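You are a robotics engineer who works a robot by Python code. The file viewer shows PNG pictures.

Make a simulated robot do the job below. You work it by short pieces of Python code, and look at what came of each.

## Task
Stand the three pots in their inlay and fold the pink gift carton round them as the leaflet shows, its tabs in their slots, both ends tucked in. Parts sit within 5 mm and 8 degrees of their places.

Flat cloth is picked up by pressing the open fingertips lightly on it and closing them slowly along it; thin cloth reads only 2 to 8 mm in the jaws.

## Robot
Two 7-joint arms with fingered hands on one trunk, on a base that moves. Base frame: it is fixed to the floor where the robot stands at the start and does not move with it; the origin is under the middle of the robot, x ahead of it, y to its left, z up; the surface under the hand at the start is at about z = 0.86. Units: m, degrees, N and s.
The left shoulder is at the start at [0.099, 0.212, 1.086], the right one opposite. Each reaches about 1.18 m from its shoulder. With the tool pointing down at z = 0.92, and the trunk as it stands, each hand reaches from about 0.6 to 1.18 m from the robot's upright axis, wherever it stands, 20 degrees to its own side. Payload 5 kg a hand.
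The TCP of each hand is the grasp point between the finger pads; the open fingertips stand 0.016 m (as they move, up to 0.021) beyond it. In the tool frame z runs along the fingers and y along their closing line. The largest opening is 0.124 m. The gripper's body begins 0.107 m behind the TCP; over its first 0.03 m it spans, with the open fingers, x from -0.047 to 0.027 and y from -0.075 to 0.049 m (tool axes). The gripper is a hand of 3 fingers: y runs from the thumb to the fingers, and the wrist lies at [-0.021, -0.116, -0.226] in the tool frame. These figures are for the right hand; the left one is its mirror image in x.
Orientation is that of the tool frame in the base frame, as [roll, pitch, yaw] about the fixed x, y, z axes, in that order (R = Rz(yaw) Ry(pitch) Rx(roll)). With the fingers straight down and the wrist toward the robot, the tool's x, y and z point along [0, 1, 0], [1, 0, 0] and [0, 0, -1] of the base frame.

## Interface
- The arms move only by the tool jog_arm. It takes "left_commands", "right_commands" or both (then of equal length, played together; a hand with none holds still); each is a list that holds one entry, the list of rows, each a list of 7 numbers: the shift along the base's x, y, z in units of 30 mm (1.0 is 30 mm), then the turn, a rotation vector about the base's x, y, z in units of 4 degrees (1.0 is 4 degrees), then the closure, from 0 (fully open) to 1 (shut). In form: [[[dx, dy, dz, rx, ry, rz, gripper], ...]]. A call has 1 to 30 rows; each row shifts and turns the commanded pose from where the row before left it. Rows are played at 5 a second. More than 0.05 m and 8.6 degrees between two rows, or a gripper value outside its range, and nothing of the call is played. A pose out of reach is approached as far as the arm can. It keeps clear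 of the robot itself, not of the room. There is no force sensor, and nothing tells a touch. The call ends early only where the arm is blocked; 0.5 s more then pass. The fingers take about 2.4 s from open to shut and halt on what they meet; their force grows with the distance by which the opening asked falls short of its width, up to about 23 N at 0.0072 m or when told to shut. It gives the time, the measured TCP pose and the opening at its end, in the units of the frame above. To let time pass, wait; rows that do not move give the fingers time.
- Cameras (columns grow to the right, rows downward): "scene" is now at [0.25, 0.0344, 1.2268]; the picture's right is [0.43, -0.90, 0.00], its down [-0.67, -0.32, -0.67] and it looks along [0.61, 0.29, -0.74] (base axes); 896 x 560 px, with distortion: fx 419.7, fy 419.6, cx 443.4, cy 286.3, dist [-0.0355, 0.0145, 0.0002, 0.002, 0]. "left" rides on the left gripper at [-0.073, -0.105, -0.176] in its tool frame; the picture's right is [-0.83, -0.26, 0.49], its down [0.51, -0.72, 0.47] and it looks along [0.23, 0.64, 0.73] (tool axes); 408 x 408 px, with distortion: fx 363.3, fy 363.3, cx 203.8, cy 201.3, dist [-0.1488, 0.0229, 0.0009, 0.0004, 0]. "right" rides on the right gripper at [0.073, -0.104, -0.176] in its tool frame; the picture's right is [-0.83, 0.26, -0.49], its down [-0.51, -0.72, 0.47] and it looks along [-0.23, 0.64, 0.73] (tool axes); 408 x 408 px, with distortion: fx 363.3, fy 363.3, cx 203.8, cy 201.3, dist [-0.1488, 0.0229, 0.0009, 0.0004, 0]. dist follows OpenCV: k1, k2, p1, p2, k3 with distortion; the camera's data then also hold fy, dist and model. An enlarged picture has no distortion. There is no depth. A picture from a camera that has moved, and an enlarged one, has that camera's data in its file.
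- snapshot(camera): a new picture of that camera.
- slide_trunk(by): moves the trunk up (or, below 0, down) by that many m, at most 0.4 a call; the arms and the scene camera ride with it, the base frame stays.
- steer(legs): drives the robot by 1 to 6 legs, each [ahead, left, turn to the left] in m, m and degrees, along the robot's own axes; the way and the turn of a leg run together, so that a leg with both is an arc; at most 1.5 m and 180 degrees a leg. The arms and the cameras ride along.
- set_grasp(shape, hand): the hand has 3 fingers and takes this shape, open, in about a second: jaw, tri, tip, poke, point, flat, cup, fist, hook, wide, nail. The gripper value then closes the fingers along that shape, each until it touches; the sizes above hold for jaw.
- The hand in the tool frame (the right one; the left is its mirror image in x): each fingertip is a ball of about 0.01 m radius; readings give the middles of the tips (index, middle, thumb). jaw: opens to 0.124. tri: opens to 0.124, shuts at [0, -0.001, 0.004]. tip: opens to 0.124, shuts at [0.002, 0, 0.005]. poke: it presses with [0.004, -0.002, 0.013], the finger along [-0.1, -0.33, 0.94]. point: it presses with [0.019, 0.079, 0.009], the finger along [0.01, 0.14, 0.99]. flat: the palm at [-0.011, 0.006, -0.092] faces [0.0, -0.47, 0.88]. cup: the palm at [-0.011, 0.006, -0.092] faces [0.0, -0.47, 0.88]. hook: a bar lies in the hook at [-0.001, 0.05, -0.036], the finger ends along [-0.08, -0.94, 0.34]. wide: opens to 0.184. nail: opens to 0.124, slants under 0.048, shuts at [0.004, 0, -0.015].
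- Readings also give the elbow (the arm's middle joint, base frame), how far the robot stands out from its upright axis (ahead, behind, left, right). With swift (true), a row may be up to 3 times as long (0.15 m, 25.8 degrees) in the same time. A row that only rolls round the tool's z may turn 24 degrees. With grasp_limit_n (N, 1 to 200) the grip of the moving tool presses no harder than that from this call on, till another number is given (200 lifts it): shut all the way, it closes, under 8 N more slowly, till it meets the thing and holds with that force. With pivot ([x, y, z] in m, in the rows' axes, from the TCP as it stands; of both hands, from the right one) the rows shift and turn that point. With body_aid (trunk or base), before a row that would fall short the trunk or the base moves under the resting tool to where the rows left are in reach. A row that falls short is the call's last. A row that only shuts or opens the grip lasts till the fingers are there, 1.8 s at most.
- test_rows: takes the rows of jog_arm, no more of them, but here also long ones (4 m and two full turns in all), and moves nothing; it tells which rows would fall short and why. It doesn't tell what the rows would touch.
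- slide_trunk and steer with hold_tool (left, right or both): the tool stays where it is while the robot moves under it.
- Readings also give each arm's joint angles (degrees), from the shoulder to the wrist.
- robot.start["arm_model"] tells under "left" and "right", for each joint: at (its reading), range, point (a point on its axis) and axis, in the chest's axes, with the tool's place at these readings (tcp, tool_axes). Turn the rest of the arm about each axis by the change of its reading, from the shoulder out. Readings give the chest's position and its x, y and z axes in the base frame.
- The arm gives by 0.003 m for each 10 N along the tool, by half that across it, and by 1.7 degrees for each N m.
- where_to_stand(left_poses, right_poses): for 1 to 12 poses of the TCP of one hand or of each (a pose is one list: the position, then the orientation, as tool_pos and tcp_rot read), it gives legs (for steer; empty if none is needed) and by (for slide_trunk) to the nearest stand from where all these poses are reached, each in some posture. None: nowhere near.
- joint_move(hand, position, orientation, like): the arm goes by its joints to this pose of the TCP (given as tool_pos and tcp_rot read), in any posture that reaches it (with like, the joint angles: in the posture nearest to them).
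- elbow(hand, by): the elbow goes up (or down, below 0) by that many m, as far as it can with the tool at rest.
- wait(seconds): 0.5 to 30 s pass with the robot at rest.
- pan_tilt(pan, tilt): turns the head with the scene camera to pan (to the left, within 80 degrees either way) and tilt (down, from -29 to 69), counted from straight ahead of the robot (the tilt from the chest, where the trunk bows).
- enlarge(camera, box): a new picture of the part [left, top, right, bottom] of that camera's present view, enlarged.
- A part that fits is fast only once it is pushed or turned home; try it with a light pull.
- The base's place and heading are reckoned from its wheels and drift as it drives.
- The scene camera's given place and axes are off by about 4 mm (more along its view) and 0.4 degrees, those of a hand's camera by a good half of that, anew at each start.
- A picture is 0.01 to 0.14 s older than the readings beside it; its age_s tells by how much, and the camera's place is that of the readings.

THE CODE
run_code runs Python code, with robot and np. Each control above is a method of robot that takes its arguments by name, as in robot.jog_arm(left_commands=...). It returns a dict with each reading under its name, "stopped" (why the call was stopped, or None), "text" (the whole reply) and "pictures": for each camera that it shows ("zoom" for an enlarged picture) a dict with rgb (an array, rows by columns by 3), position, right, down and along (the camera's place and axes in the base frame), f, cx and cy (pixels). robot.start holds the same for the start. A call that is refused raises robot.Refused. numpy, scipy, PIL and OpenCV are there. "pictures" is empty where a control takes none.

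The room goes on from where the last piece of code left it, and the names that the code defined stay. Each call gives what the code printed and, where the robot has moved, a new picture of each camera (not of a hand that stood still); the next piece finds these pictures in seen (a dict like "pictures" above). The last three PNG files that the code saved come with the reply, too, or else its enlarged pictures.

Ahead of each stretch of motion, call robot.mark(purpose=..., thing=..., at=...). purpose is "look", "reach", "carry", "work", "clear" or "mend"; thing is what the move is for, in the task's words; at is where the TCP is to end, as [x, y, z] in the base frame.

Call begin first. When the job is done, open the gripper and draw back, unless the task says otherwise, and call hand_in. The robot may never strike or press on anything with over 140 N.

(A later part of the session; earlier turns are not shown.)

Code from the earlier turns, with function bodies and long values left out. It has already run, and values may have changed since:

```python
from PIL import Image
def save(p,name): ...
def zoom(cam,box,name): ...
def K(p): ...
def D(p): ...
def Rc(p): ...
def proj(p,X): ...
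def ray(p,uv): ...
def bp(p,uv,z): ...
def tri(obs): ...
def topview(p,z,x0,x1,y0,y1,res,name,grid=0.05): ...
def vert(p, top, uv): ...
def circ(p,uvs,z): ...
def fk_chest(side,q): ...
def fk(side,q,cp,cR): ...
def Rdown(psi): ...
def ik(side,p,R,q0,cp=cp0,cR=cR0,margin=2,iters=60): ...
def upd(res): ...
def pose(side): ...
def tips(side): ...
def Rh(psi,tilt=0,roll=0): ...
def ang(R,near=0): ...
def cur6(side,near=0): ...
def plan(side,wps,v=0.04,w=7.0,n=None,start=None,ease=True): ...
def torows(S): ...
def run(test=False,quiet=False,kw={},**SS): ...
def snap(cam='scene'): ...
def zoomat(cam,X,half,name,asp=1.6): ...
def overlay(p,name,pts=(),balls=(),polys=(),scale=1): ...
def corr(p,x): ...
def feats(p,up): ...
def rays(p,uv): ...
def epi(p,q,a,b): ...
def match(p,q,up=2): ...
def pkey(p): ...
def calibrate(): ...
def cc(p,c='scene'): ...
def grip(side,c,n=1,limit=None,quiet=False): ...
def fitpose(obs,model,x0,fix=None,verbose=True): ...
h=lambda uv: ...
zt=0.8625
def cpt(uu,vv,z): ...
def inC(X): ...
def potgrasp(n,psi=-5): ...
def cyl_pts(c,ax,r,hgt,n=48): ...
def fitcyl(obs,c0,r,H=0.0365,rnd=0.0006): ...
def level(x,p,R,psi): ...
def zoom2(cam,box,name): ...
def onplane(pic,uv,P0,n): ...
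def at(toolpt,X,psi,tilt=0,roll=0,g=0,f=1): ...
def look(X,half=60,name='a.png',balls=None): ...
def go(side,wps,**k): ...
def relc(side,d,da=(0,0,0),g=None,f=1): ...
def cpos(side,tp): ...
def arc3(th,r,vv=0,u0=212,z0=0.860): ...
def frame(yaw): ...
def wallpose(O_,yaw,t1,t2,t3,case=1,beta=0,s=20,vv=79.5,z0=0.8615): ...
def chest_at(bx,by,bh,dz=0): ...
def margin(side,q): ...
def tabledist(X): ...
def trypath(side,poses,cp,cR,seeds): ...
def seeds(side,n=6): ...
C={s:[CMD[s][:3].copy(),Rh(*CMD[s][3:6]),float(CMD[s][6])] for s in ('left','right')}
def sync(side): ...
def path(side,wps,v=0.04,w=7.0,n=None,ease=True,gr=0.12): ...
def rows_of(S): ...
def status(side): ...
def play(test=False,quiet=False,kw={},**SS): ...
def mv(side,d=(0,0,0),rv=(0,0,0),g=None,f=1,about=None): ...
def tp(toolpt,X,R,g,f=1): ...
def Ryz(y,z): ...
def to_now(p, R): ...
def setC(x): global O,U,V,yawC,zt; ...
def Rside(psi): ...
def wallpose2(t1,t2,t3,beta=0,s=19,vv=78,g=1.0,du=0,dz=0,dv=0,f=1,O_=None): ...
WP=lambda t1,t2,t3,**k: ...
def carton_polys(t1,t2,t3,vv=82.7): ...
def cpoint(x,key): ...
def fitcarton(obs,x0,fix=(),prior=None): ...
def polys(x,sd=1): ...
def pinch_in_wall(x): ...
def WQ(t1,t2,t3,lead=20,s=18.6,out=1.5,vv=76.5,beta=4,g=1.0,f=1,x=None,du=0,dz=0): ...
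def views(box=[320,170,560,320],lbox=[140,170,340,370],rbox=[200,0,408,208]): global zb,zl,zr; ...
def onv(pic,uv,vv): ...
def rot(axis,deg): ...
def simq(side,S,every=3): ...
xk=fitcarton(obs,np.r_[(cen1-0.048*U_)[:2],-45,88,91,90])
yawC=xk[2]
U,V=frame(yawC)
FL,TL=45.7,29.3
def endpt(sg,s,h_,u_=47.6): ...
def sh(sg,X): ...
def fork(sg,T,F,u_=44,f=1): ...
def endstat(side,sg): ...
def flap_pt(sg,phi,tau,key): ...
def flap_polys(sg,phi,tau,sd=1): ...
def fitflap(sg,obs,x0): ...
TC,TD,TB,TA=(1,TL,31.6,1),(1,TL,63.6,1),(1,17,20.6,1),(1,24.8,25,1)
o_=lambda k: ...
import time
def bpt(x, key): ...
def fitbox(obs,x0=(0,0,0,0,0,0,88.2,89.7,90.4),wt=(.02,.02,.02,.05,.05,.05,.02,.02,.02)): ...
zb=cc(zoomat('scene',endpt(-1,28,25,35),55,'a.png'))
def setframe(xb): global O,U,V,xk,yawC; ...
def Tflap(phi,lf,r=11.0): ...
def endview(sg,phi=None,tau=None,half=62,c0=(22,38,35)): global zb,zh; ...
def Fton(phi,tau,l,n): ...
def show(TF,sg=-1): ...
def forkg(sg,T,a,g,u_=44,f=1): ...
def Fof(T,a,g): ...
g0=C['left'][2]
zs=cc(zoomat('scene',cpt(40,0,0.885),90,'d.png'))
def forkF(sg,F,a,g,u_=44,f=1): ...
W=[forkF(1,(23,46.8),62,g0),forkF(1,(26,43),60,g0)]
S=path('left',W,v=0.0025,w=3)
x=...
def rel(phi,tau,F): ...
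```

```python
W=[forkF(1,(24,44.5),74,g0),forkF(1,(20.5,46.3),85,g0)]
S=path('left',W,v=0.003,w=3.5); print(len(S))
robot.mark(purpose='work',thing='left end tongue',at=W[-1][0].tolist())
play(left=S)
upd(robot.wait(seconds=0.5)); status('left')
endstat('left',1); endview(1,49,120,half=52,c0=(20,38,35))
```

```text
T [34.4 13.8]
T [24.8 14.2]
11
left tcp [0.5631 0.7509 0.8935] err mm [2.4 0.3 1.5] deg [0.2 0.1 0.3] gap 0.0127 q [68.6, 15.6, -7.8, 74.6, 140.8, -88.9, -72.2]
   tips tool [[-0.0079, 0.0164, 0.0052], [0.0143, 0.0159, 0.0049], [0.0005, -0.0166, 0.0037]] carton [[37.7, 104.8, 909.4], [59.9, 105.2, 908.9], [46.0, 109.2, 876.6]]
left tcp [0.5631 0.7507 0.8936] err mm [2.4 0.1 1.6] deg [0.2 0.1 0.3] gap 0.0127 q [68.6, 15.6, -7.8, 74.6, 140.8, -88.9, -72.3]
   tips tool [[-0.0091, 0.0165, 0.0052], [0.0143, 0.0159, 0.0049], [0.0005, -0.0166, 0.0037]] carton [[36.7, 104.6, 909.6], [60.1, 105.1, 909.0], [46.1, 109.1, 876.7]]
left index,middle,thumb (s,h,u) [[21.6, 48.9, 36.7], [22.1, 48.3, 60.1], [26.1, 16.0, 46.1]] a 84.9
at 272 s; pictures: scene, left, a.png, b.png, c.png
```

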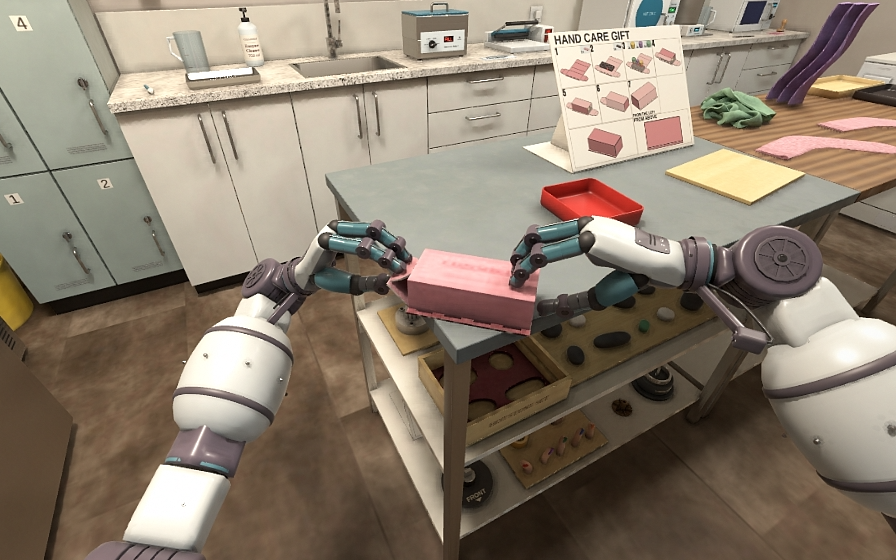

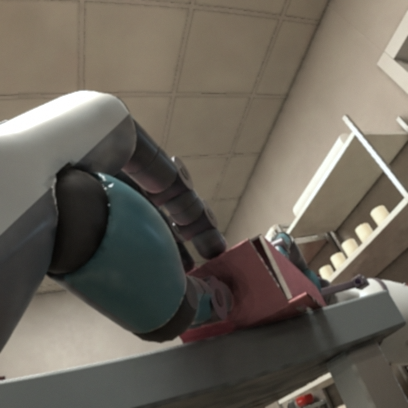

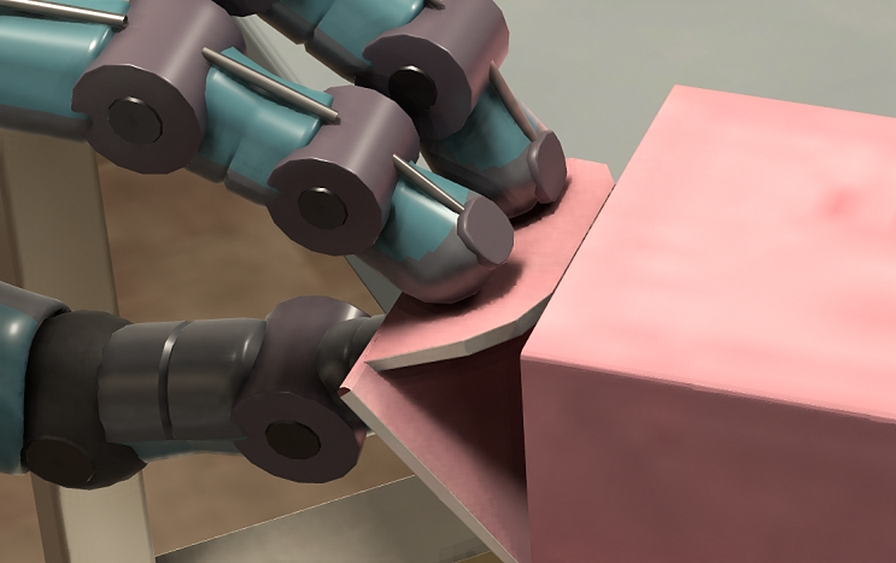

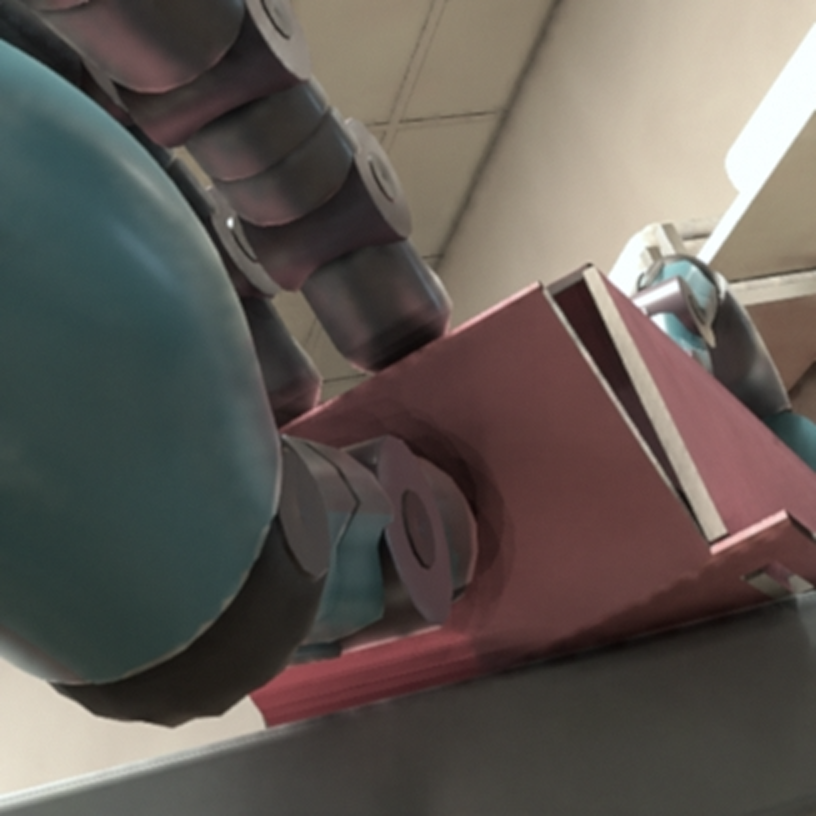

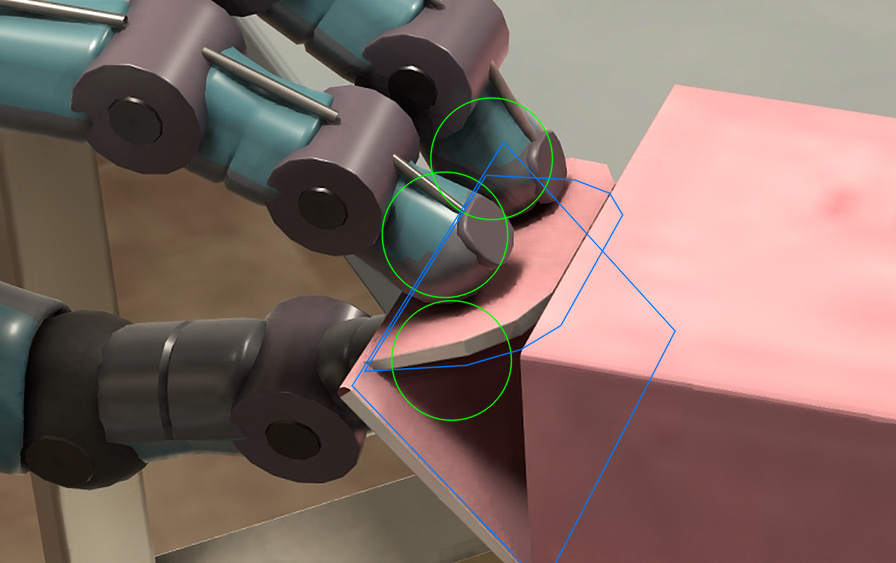

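```python
W=[forkF(1,(16.7,48),82.5,g0),forkF(1,(12.8,49.6),79.5,g0)]
S=path('left',W,v=0.0022,w=3); print(len(S))
robot.mark(purpose='work',thing='left end tongue',at=W[-1][0].tolist())
play(left=S)
upd(robot.wait(seconds=0.5)); status('left')
endstat('left',1); endview(1,60,113,half=52,c0=(15,38,35))
```

```text
T [22.4 16.1]
T [20.2 18. ]
7
left tcp [0.5592 0.7475 0.8953] err mm [ 2.7  1.5 -0.7] deg [-0.2 -0.1  0.3] gap 0.0121 q [69.7, 17.6, -9.9, 76.5, 138.4, -87.9, -71.6]
   tips tool [[-0.0091, 0.0165, 0.0052], [0.0164, 0.0157, 0.0047], [0.0005, -0.0166, 0.0037]] carton [[35.9, 98.2, 910.6], [61.4, 98.9, 910.0], [45.5, 105.7, 878.3]]
left tcp [0.5591 0.7476 0.8953] err mm [ 2.6  1.6 -0.7] deg [-0.1 -0.1  0.2] gap 0.0125 q [69.7, 17.6, -9.9, 76.6, 138.4, -87.9, -71.6]
   tips tool [[-0.0071, 0.0158, 0.0051], [0.0164, 0.0157, 0.0047], [0.0005, -0.0166, 0.0037]] carton [[37.7, 98.4, 909.9], [61.2, 98.9, 909.9], [45.4, 105.7, 878.3]]
left index,middle,thumb (s,h,u) [[15.4, 49.2, 37.7], [15.9, 49.2, 61.2], [22.7, 17.6, 45.4]] a 79.5
at 275 s; pictures: scene, left, a.png, b.png, c.png
```

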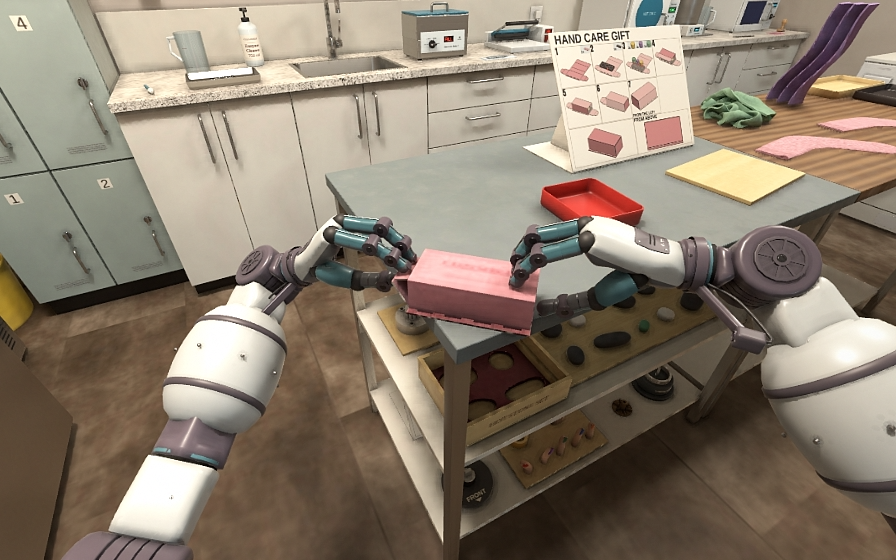

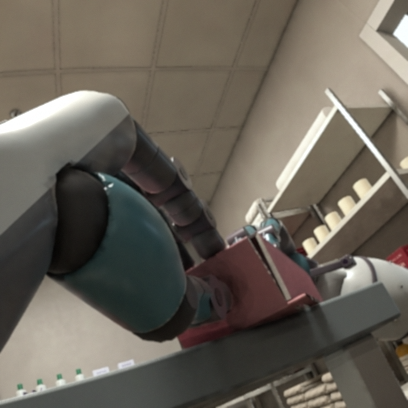

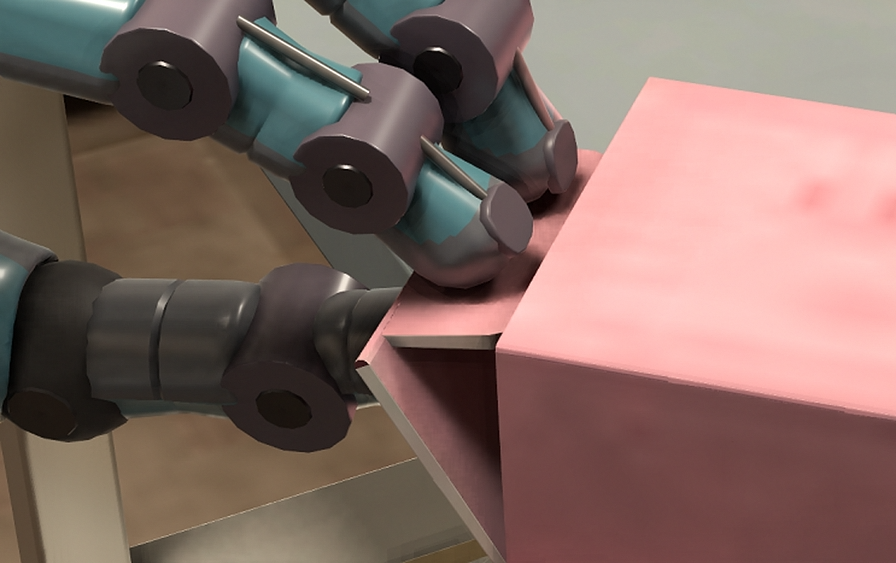

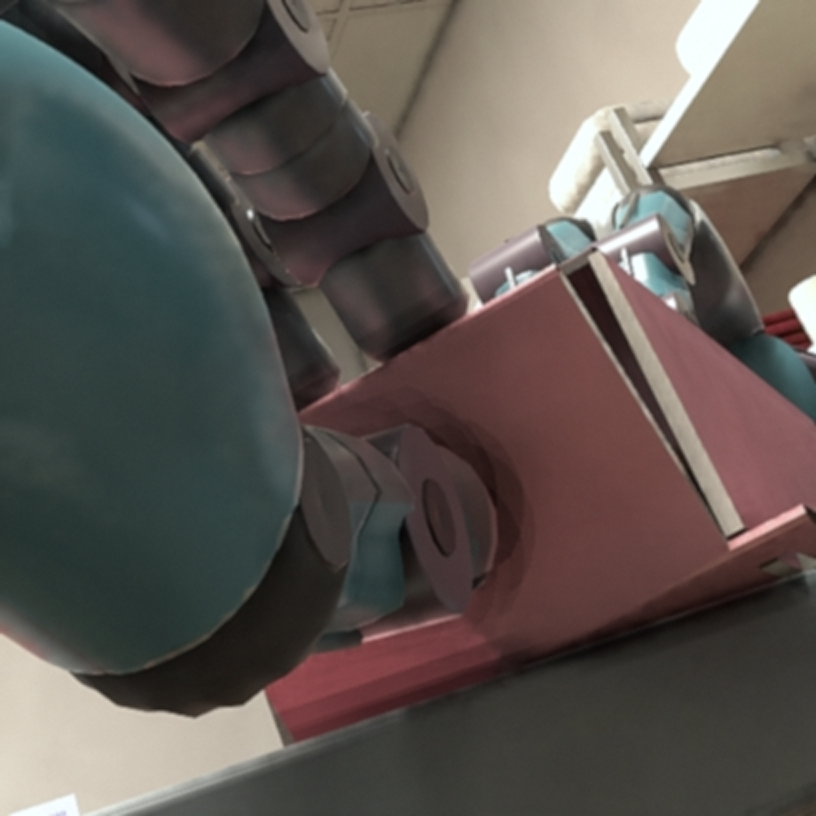

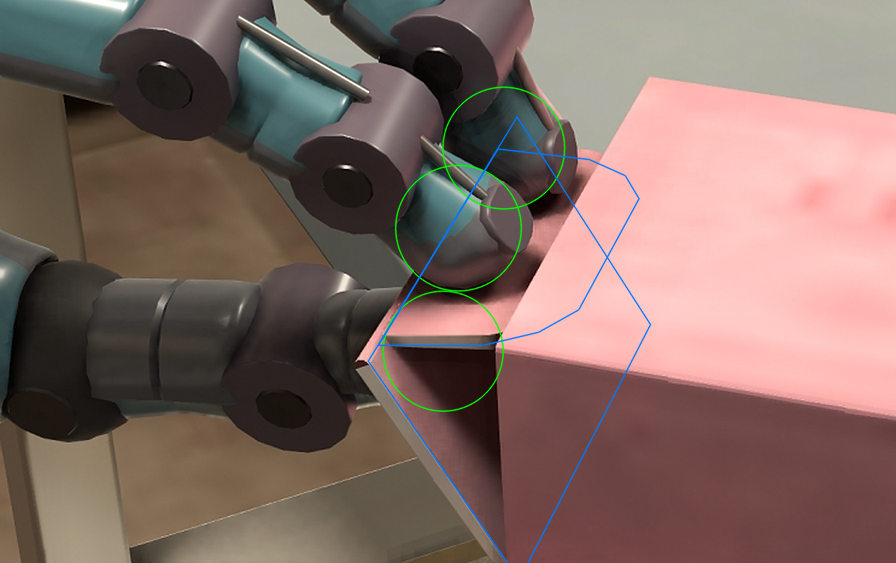

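```python
TA_=[((21,25),80),((19.5,30.5),78),((14,33.3),73),((7.5,34.5),68)]
for T,a in TA_: print(T,Fof(T,a,g0))
W=[forkg(1,T,a,g0) for T,a in TA_]
S=path('left',W,v=0.0035,w=3); print(len(S))
robot.mark(purpose='work',thing='left end flap',at=W[-1][0].tolist())
play(left=S)
upd(robot.wait(seconds=0.5)); status('left'); status('right')
endstat('left',1); endview(1,90,90,half=52,c0=(5,33,35))
zs=cc(zoomat('scene',cpt(40,0,0.885),90,'d.png'))
```

```text
(21, 25) [13.9 56.6]
(19.5, 30.5) [11.3 61.9]
(14, 33.3) [ 3.1 63.8]
(7.5, 34.5) [-6. 64.]
12
left tcp [0.5505 0.7356 0.9129] err mm [5.  1.5 0.8] deg [ 0.3 -0.3 -0. ] gap 0.0097 q [73.1, 21.0, -13.7, 81.2, 131.4, -85.9, -67.0]
   tips tool [[-0.0086, 0.015, 0.005], [0.0163, 0.0148, 0.0047], [0.0005, -0.0166, 0.0037]] carton [[38.0, 81.3, 924.9], [62.9, 81.7, 924.8], [47.1, 94.6, 896.1]]
left tcp [0.5504 0.7356 0.9128] err mm [4.9 1.5 0.7] deg [ 0.3 -0.3 -0. ] gap 0.0098 q [73.1, 21.0, -13.7, 81.2, 131.4, -85.9, -67.0]
   tips tool [[-0.0086, 0.015, 0.005], [0.0163, 0.0148, 0.0047], [0.0005, -0.0166, 0.0037]] carton [[38.0, 81.3, 924.8], [62.9, 81.6, 924.7], [47.1, 94.5, 896.0]]
right tcp [0.4317 0.6144 0.9023] err mm [-0.4  1.3  5.3] deg [-0.  -0.7  0.2] gap 0.0389 q [65.1, 39.9, -18.5, 109.4, 112.5, -57.0, -50.6]
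   tips tool [[0.008, 0.0285, 0.004], [-0.0162, 0.0286, 0.0039], [0.0008, -0.0303, 0.0042]] carton [[33.2, -55.8, 920.6], [57.4, -55.8, 920.9], [40.9, -95.3, 877.1]]
left index,middle,thumb (s,h,u) [[-1.7, 64.1, 38.0], [-1.4, 64.0, 62.9], [11.5, 35.3, 47.1]] a 67.6
at 278 s; pictures: scene, left, b.png, c.png, d.png
```

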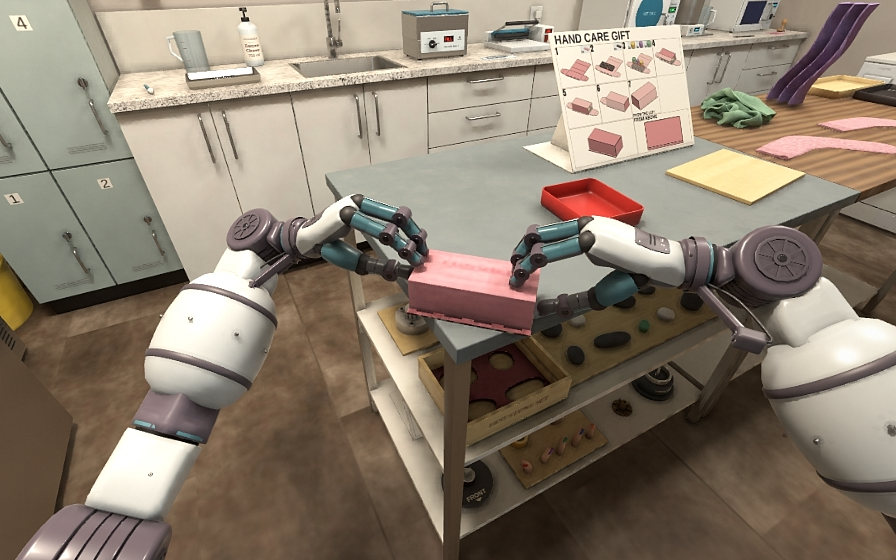

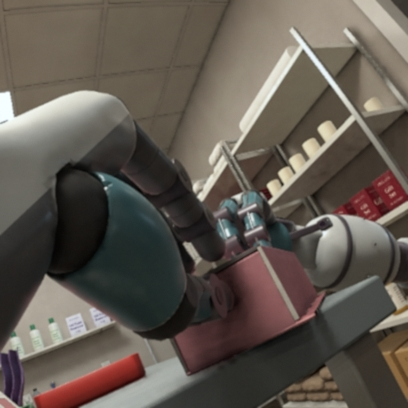

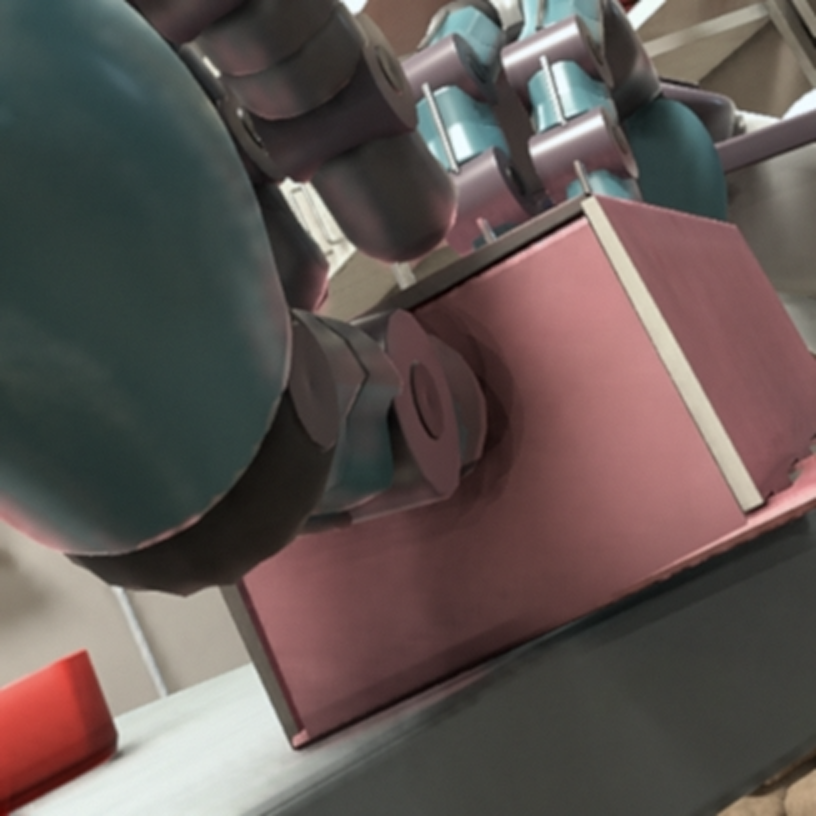

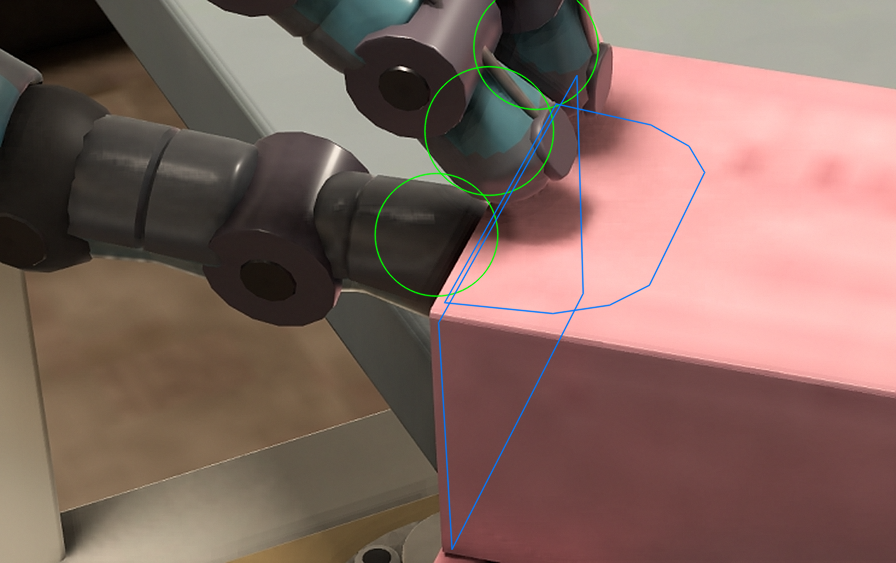

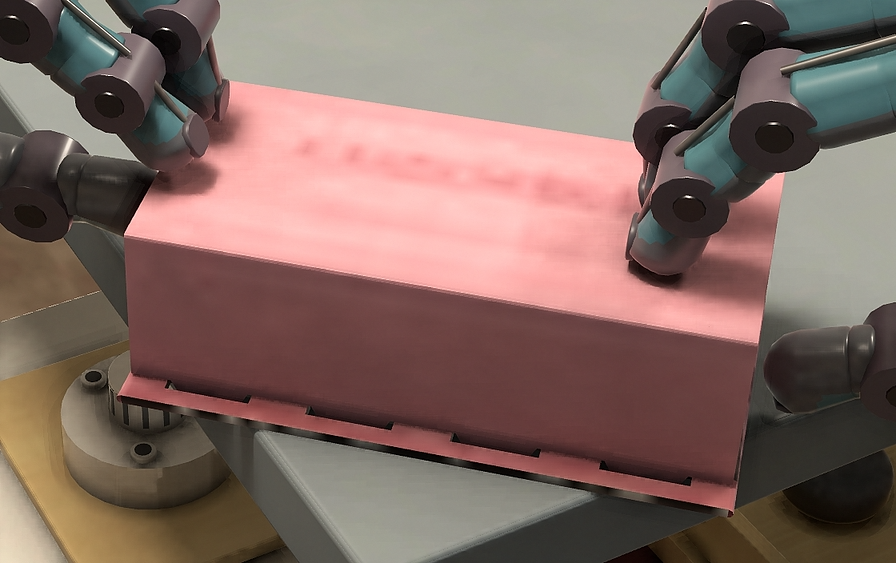

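```python
p0,R0,g0=C['left']
S=path('left',[(p0-0.0017*V,R0,g0)],n=3)
robot.mark(purpose='work',thing='left end flap',at=S[-1][0].tolist())
play(left=S); time.sleep(0.5)
endstat('left',1); endview(1,None,None,half=52,c0=(5,33,35)); 
import shutil; shutil.copy('b.png','e.png')
p0,R0,g0=C['left']
S=path('left',[(p0+0.030*V+np.array([0,0,0.006]),R0,g0)],v=0.008)
robot.mark(purpose='clear',thing='left end flap',at=S[-1][0].tolist())
play(left=S); time.sleep(0.8)
endview(1,None,None,half=52,c0=(5,33,35))
zs=cc(zoomat('scene',cpt(40,0,0.885),90,'d.png'))
Image.open('e.png').save('f.png'); Image.open('b.png').save('g.png'); Image.open('d.png').save('h.png')
```

```text
left tcp [0.5478 0.7344 0.9127] err mm [3.4 1.5 0.6] deg [ 0.3 -0.3 -0. ] gap 0.0132 q [73.0, 20.9, -13.7, 81.4, 131.3, -85.8, -66.9]
   tips tool [[-0.0086, 0.015, 0.005], [0.0163, 0.0148, 0.0047], [0.0002, -0.0165, 0.0027]] carton [[36.9, 78.6, 924.7], [61.8, 78.9, 924.6], [45.7, 92.7, 896.4]]
left index,middle,thumb (s,h,u) [[-4.4, 64.0, 36.9], [-4.1, 63.9, 61.8], [9.7, 35.7, 45.7]] a 67.6
left tcp [0.5658 0.7562 0.9198] err mm [1.1 1.3 1.7] deg [ 0.1  0.  -0.1] gap 0.0092 q [74.0, 22.6, -13.1, 79.5, 133.3, -87.6, -67.1]
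   tips tool [[-0.0086, 0.015, 0.005], [0.0163, 0.0148, 0.0047], [-0.0005, -0.0169, 0.0045]] carton [[35.3, 106.9, 931.8], [60.2, 107.2, 931.7], [43.4, 119.4, 902.4]]
at 280 s; pictures: scene, left, f.png, g.png, h.png
```

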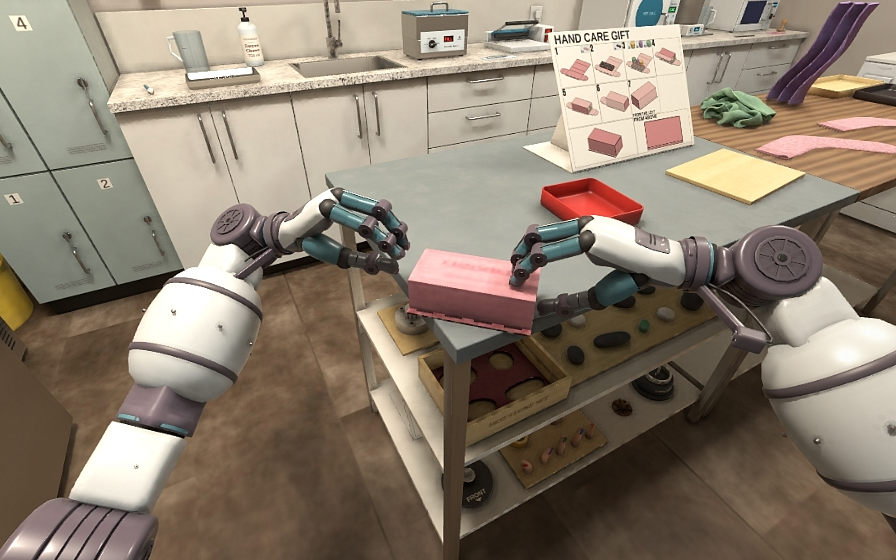

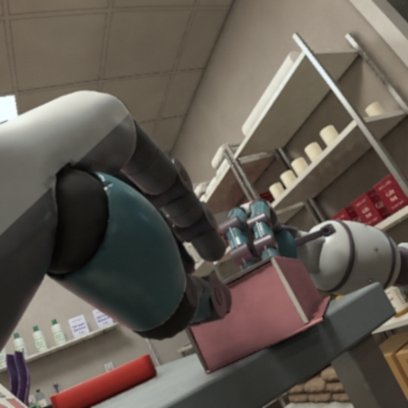

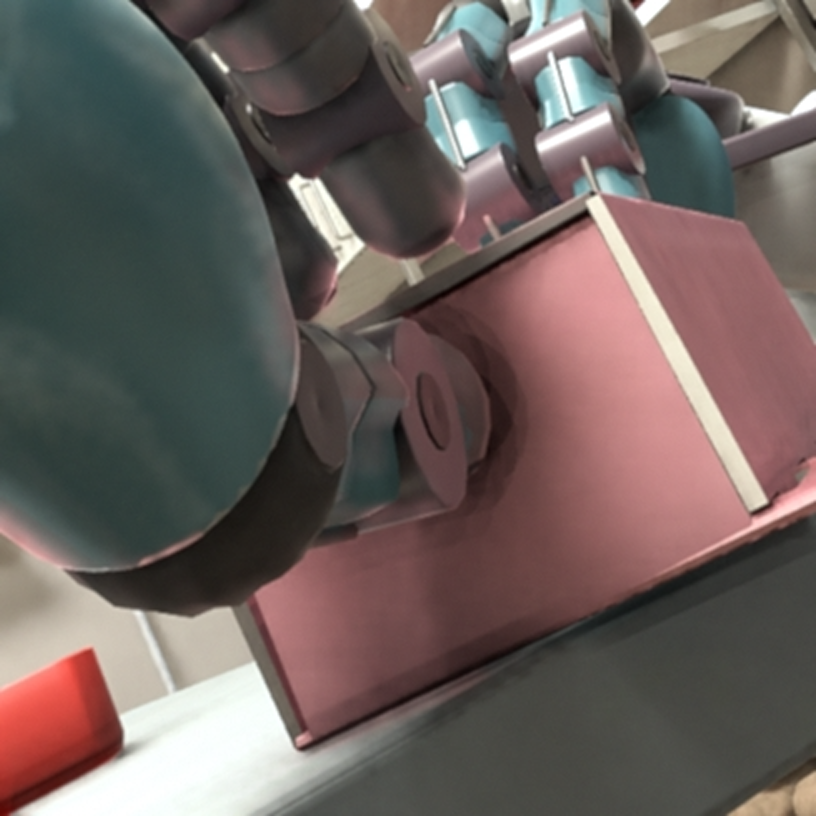

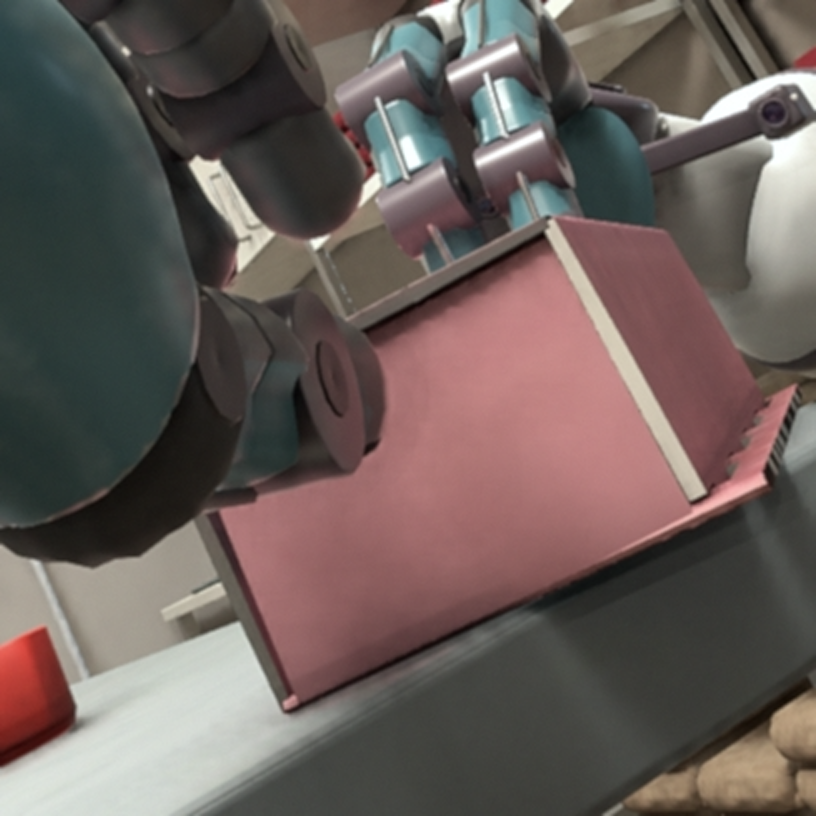

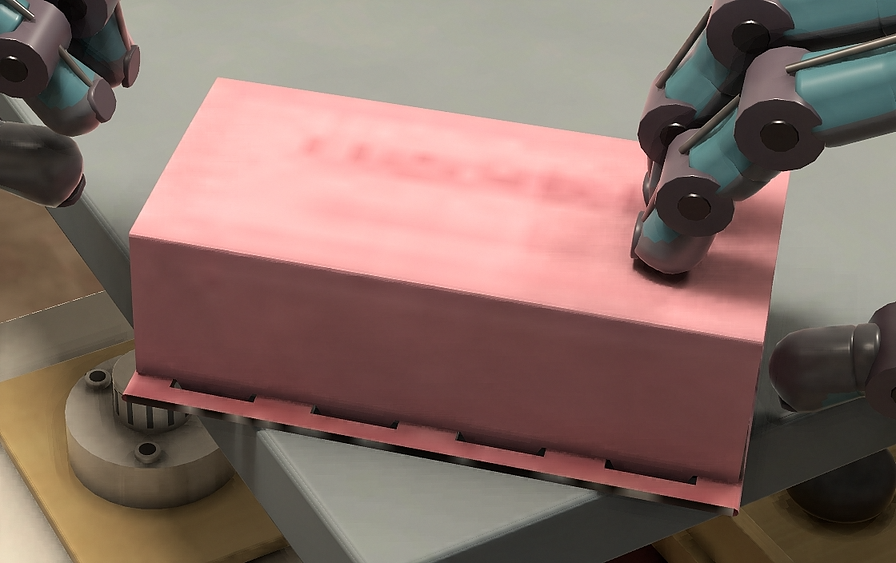

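```python
p0,R0,g0r=C['right']
S=path('right',[(p0-0.006*V-0.008*U+np.array([0,0,0.018]),R0,g0r)],v=0.007)
robot.mark(purpose='clear',thing='carton lid',at=S[-1][0].tolist())
play(right=S)
upd(robot.wait(seconds=1.5))
endview(-1,None,None,half=52,c0=(0,25,35)); Image.open('b.png').save('f.png')
endview(1,None,None,half=52,c0=(5,33,35)); Image.open('b.png').save('g.png')
zs=cc(zoomat('scene',cpt(40,0,0.885),90,'h.png'))
```

```text
right tcp [0.4224 0.616  0.9156] err mm [0.3 1.9 0.6] deg [-0.3  0.1  0.2] gap 0.0387 q [65.8, 41.6, -18.7, 111.1, 112.8, -56.7, -48.2]
   tips tool [[0.008, 0.0285, 0.004], [-0.0158, 0.0283, 0.0053], [0.0008, -0.0303, 0.0042]] carton [[25.4, -60.7, 933.7], [49.2, -59.9, 932.7], [32.8, -100.7, 890.6]]
at 283 s; pictures: scene, right, b.png, g.png, h.png
```

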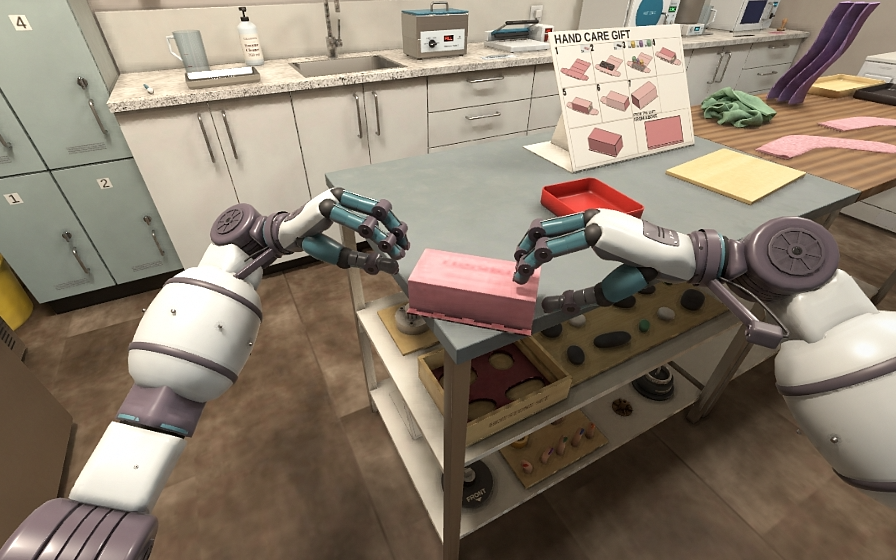

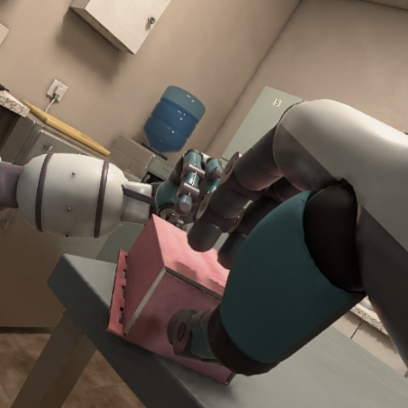

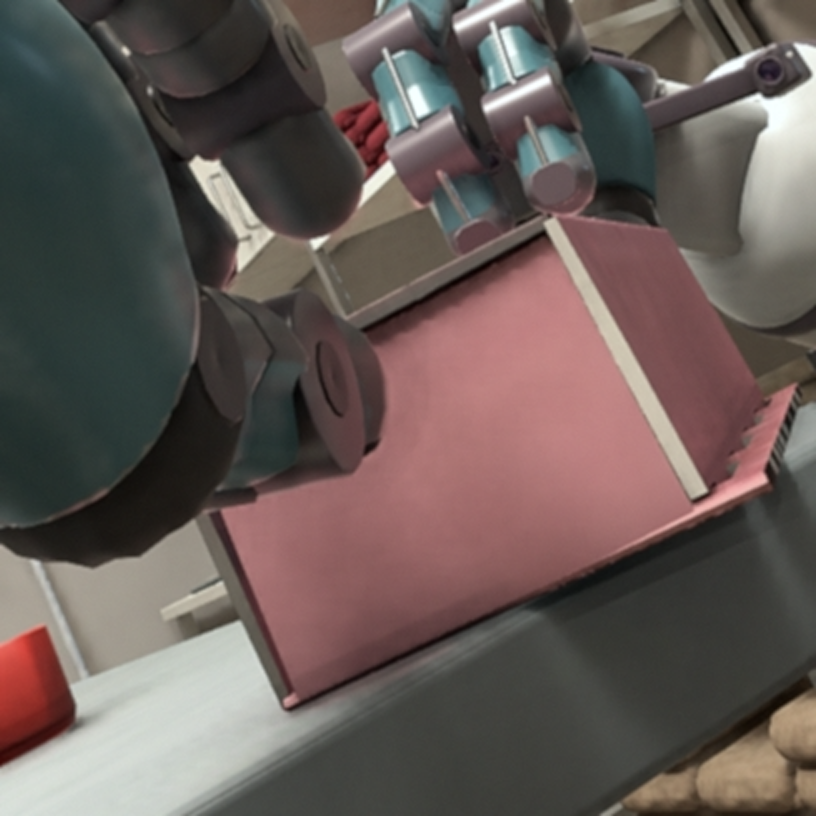

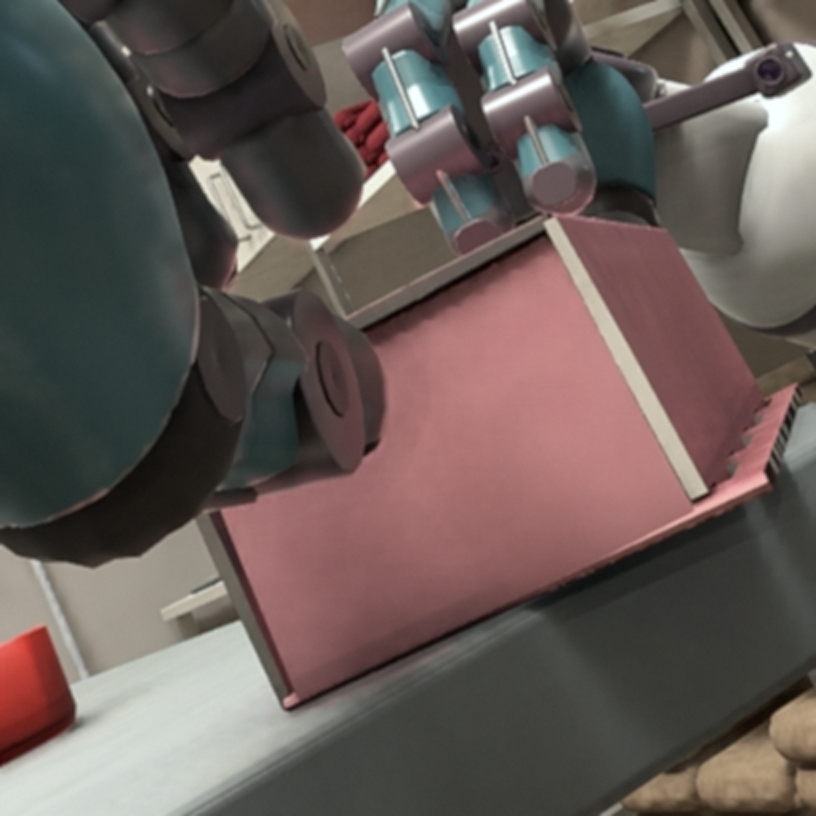

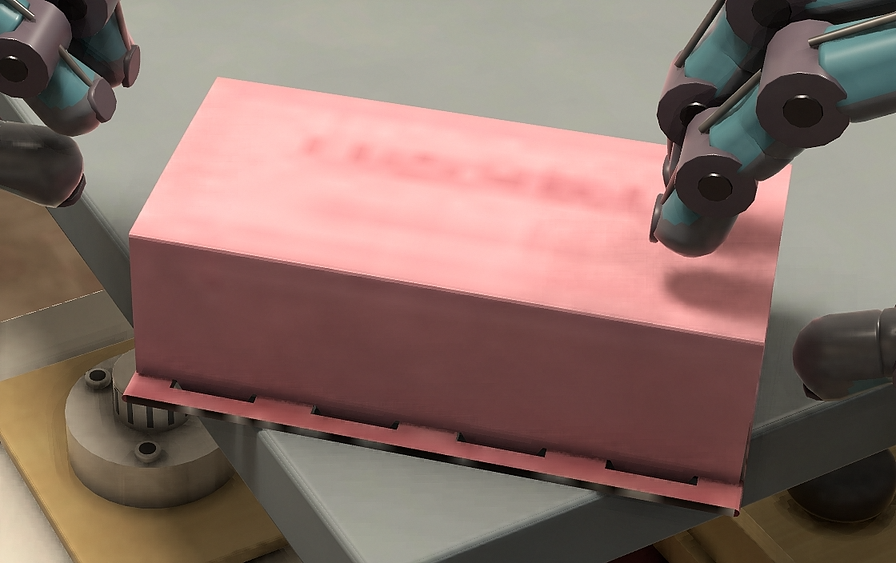

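```python
gr_=C['right'][2]; w_=(1-gr_)*0.124; TT=np.array([0,-(w_/2+0.011),0.0033])
def thumbat(u_,v_,h_,hd,a=47,f=1):
    R=Rh(yawC+hd,-a); return (cpt(u_,v_,zt-0.0015+h_/1000)-R@TT,R,gr_,f)
Wr=[thumbat(-2,-104,30,82),thumbat(-17,-82,29,72),thumbat(-13,-22,27,58),thumbat(-7,-4,27,55,f=0.7),thumbat(1,-3,27,55,f=0.35),thumbat(60,-3,27,55,f=0.6)]
S=path('right',Wr,v=0.016,w=5); print(len(S))
for i,s_ in enumerate(S):
    if i%2==0: print(i,[(inC(s_[0]+s_[1]@np.array(x))-[0,0,860.7]).round().tolist() for x in (TT,[0.008,w_/2+0.01,0.005],[-0.016,w_/2+0.01,0.005])])
play(test=True,right=S)
for uv in [(0,83),(0,-83),(87.5,83),(87.5,-83)]: print(cpt(uv[0]+60,uv[1]-1.5,0).round(3))
```

```text
21
0 [[35.0, -103.0, 30.0], [27.0, -61.0, 72.0], [51.0, -61.0, 72.0]]
2 [[15.0, -107.0, 30.0], [9.0, -65.0, 72.0], [33.0, -67.0, 72.0]]
4 [[-8.0, -97.0, 30.0], [-8.0, -55.0, 72.0], [16.0, -60.0, 72.0]]
6 [[-19.0, -74.0, 29.0], [-12.0, -32.0, 71.0], [10.0, -40.0, 71.0]]
8 [[-17.0, -40.0, 27.0], [-5.0, 0.0, 70.0], [17.0, -11.0, 70.0]]
10 [[-11.0, -13.0, 27.0], [6.0, 26.0, 69.0], [26.0, 13.0, 69.0]]
12 [[-2.0, -3.0, 27.0], [15.0, 36.0, 69.0], [35.0, 22.0, 69.0]]
14 [[11.0, -2.0, 27.0], [28.0, 36.0, 69.0], [48.0, 22.0, 69.0]]
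16 [[28.0, -2.0, 27.0], [45.0, 37.0, 69.0], [65.0, 23.0, 69.0]]
18 [[48.0, -2.0, 27.0], [66.0, 36.0, 69.0], [85.0, 22.0, 69.0]]
20 [[60.0, -3.0, 27.0], [77.0, 36.0, 69.0], [97.0, 22.0, 69.0]]
20 rows: every row is in reach
right fingertips at the last pose, as now bent (base frame): [[0.534, 0.675, 0.931], [0.539, 0.651, 0.929], [0.496, 0.658, 0.888]]
[0.553 0.719 0.   ]
[0.441 0.597 0.   ]
[0.618 0.66  0.   ]
[0.505 0.538 0.   ]
at 283 s; pictures: scene
```

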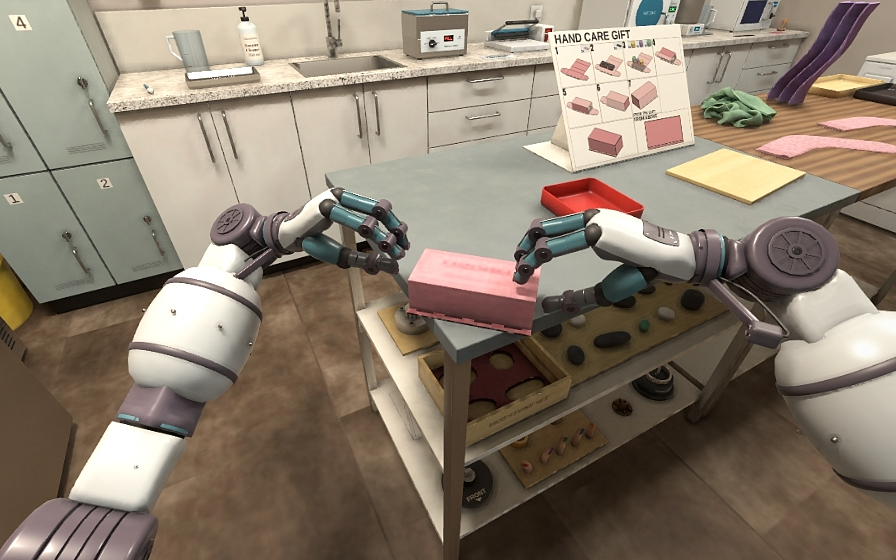

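```python
pL,RL,gL=C['left']
SL=path('left',[(pL+0.035*V+np.array([0,0,0.02]),RL,0.6),(pL+0.07*V-0.05*U+np.array([0,0,0.09]),Rh(yawC-80,-55),0.0)],v=0.012,w=3,gr=0.07); print(len(SL))
play(test=True,left=SL,right=S)
robot.mark(purpose='carry',thing='pink gift carton',at=Wr[-1][0].tolist())
play(left=SL,right=S)
time.sleep(0.4)
zs=cc(zoomat('scene',cpt(95,0,0.885),95,'h.png'))
```

```text
16
20 rows: every row is in reach
left fingertips at the last pose, as now bent (base frame): [[0.564, 0.834, 1.018], [0.584, 0.821, 1.018], [0.581, 0.846, 0.992]]
right fingertips at the last pose, as now bent (base frame): [[0.534, 0.675, 0.931], [0.539, 0.651, 0.929], [0.496, 0.658, 0.888]]
left tcp [0.5771 0.8405 1.008 ] err mm [ 1.7  0.2 -0.1] deg [0.1 0.  0.2] gap 0.1185 q [75.2, 36.4, -9.7, 94.8, 128.9, -79.9, -53.3]
   tips tool [[-0.0101, 0.0694, 0.0046], [0.0154, 0.071, 0.005], [0.0001, -0.0724, 0.0016]] carton [[-7.0, 142.1, 1062.2], [18.3, 145.3, 1063.2], [-12.0, 226.5, 947.8]]
right tcp [0.5131 0.6624 0.9138] err mm [-0.8  1.6  1.8] deg [-0.3  0.3  0.1] gap 0.0407 q [63.7, 30.1, -24.9, 124.7, 42.2, -45.5, 6.0]
   tips tool [[0.008, 0.0285, 0.004], [-0.0158, 0.0283, 0.0053], [0.0, -0.0301, 0.0024]] carton [[75.0, 35.5, 931.7], [95.0, 22.6, 930.8], [58.0, -3.1, 890.3]]
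at 288 s; pictures: scene, right, left, h.png
```

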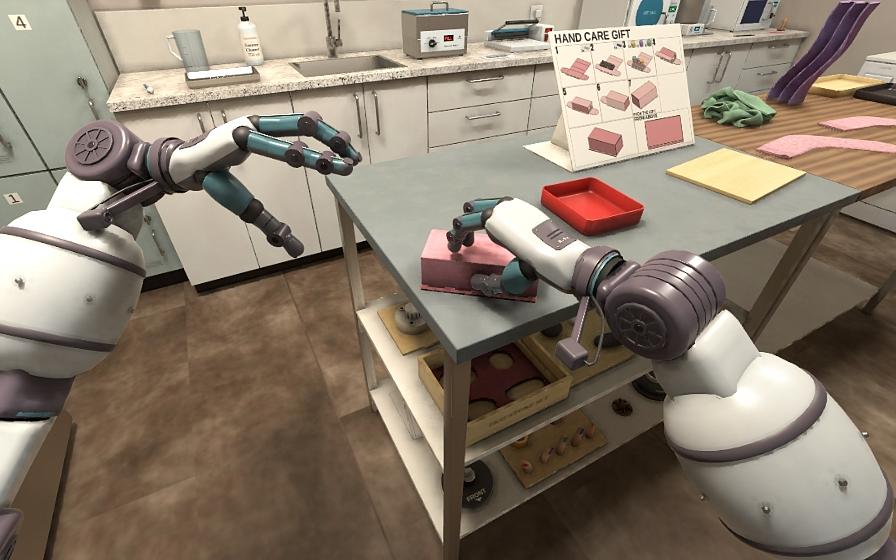

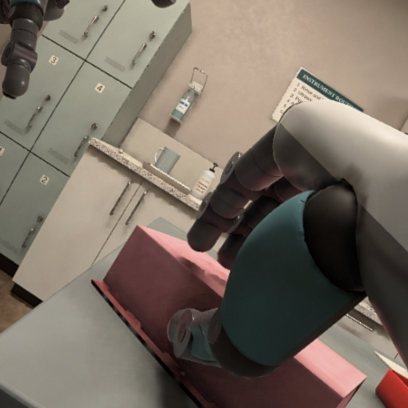

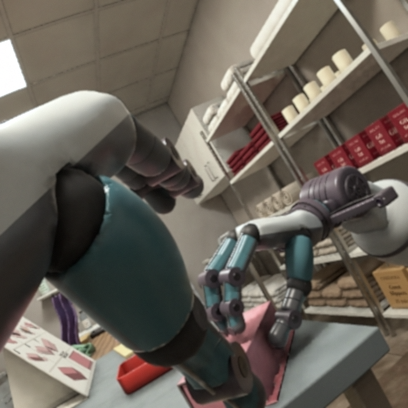

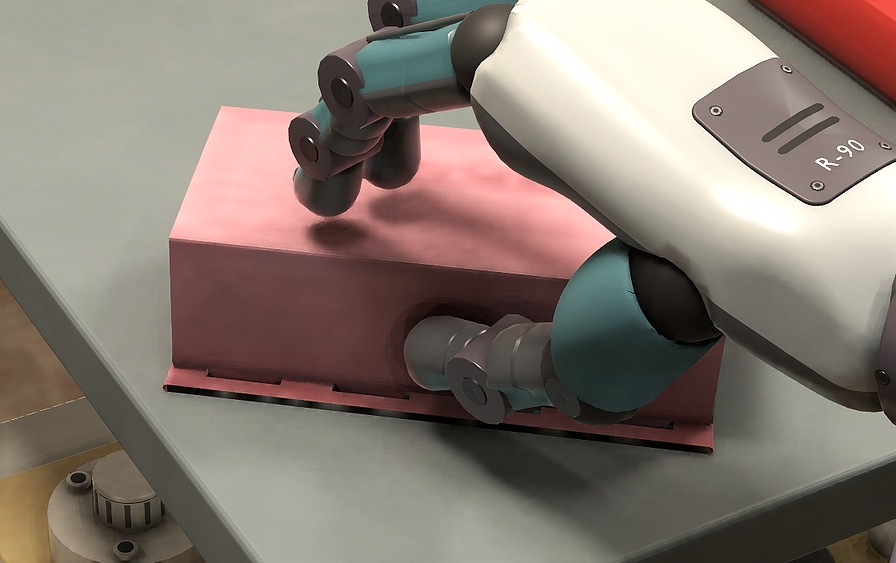

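```python
pR,RR,gR=C['right']
Wr=[(pR-0.02*U-0.015*V+np.array([0,0,0.03]),RR,gR-0.08),(pR-0.06*U-0.15*V+np.array([0,0,0.125]),Rh(yawC+75,-35),0.0)]
S=path('right',Wr,v=0.02,w=4,gr=0.07); print(len(S),Wr[-1][0])
play(test=True,right=S)
robot.mark(purpose='clear',thing='pink gift carton',at=Wr[-1][0].tolist())
play(right=S)
upd(robot.wait(seconds=3))
cb=cpt(107,-2,0.885)
zs=cc(zoomat('scene',cb,85,'h.png'))
for side,nm in (('right','f.png'),('left','g.png')):
    p=snap(side); c=np.clip(proj(cc(p,side),cb),100,308).astype(int); print(side,c)
    globals()['z'+side]=cc(zoom2(side,[int(c[0]-100),int(c[1]-100),int(c[0]+100),int(c[1]+100)],nm),side)
```

```text
14 [0.3681 0.5912 1.037 ]
13 rows: every row is in reach
right fingertips at the last pose, as now bent (base frame): [[0.385, 0.613, 1.05], [0.398, 0.593, 1.049], [0.348, 0.58, 1.018]]
right tcp [0.3664 0.5922 1.0372] err mm [-1.7  1.   0.2] deg [-0.1 -0.2  0.1] gap 0.0978 q [75.5, 50.7, -13.5, 124.2, 94.8, -61.3, -12.4]
   tips tool [[0.0095, 0.0572, 0.0051], [-0.0159, 0.0583, 0.0047], [0.0, -0.0591, 0.0037]] carton [[12.0, -88.0, 1065.9], [36.7, -93.9, 1066.9], [-3.4, -183.2, 1000.2]]
right [163 308]
left [243 308]
at 295 s; pictures: scene, right, h.png, f.png, g.png
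```

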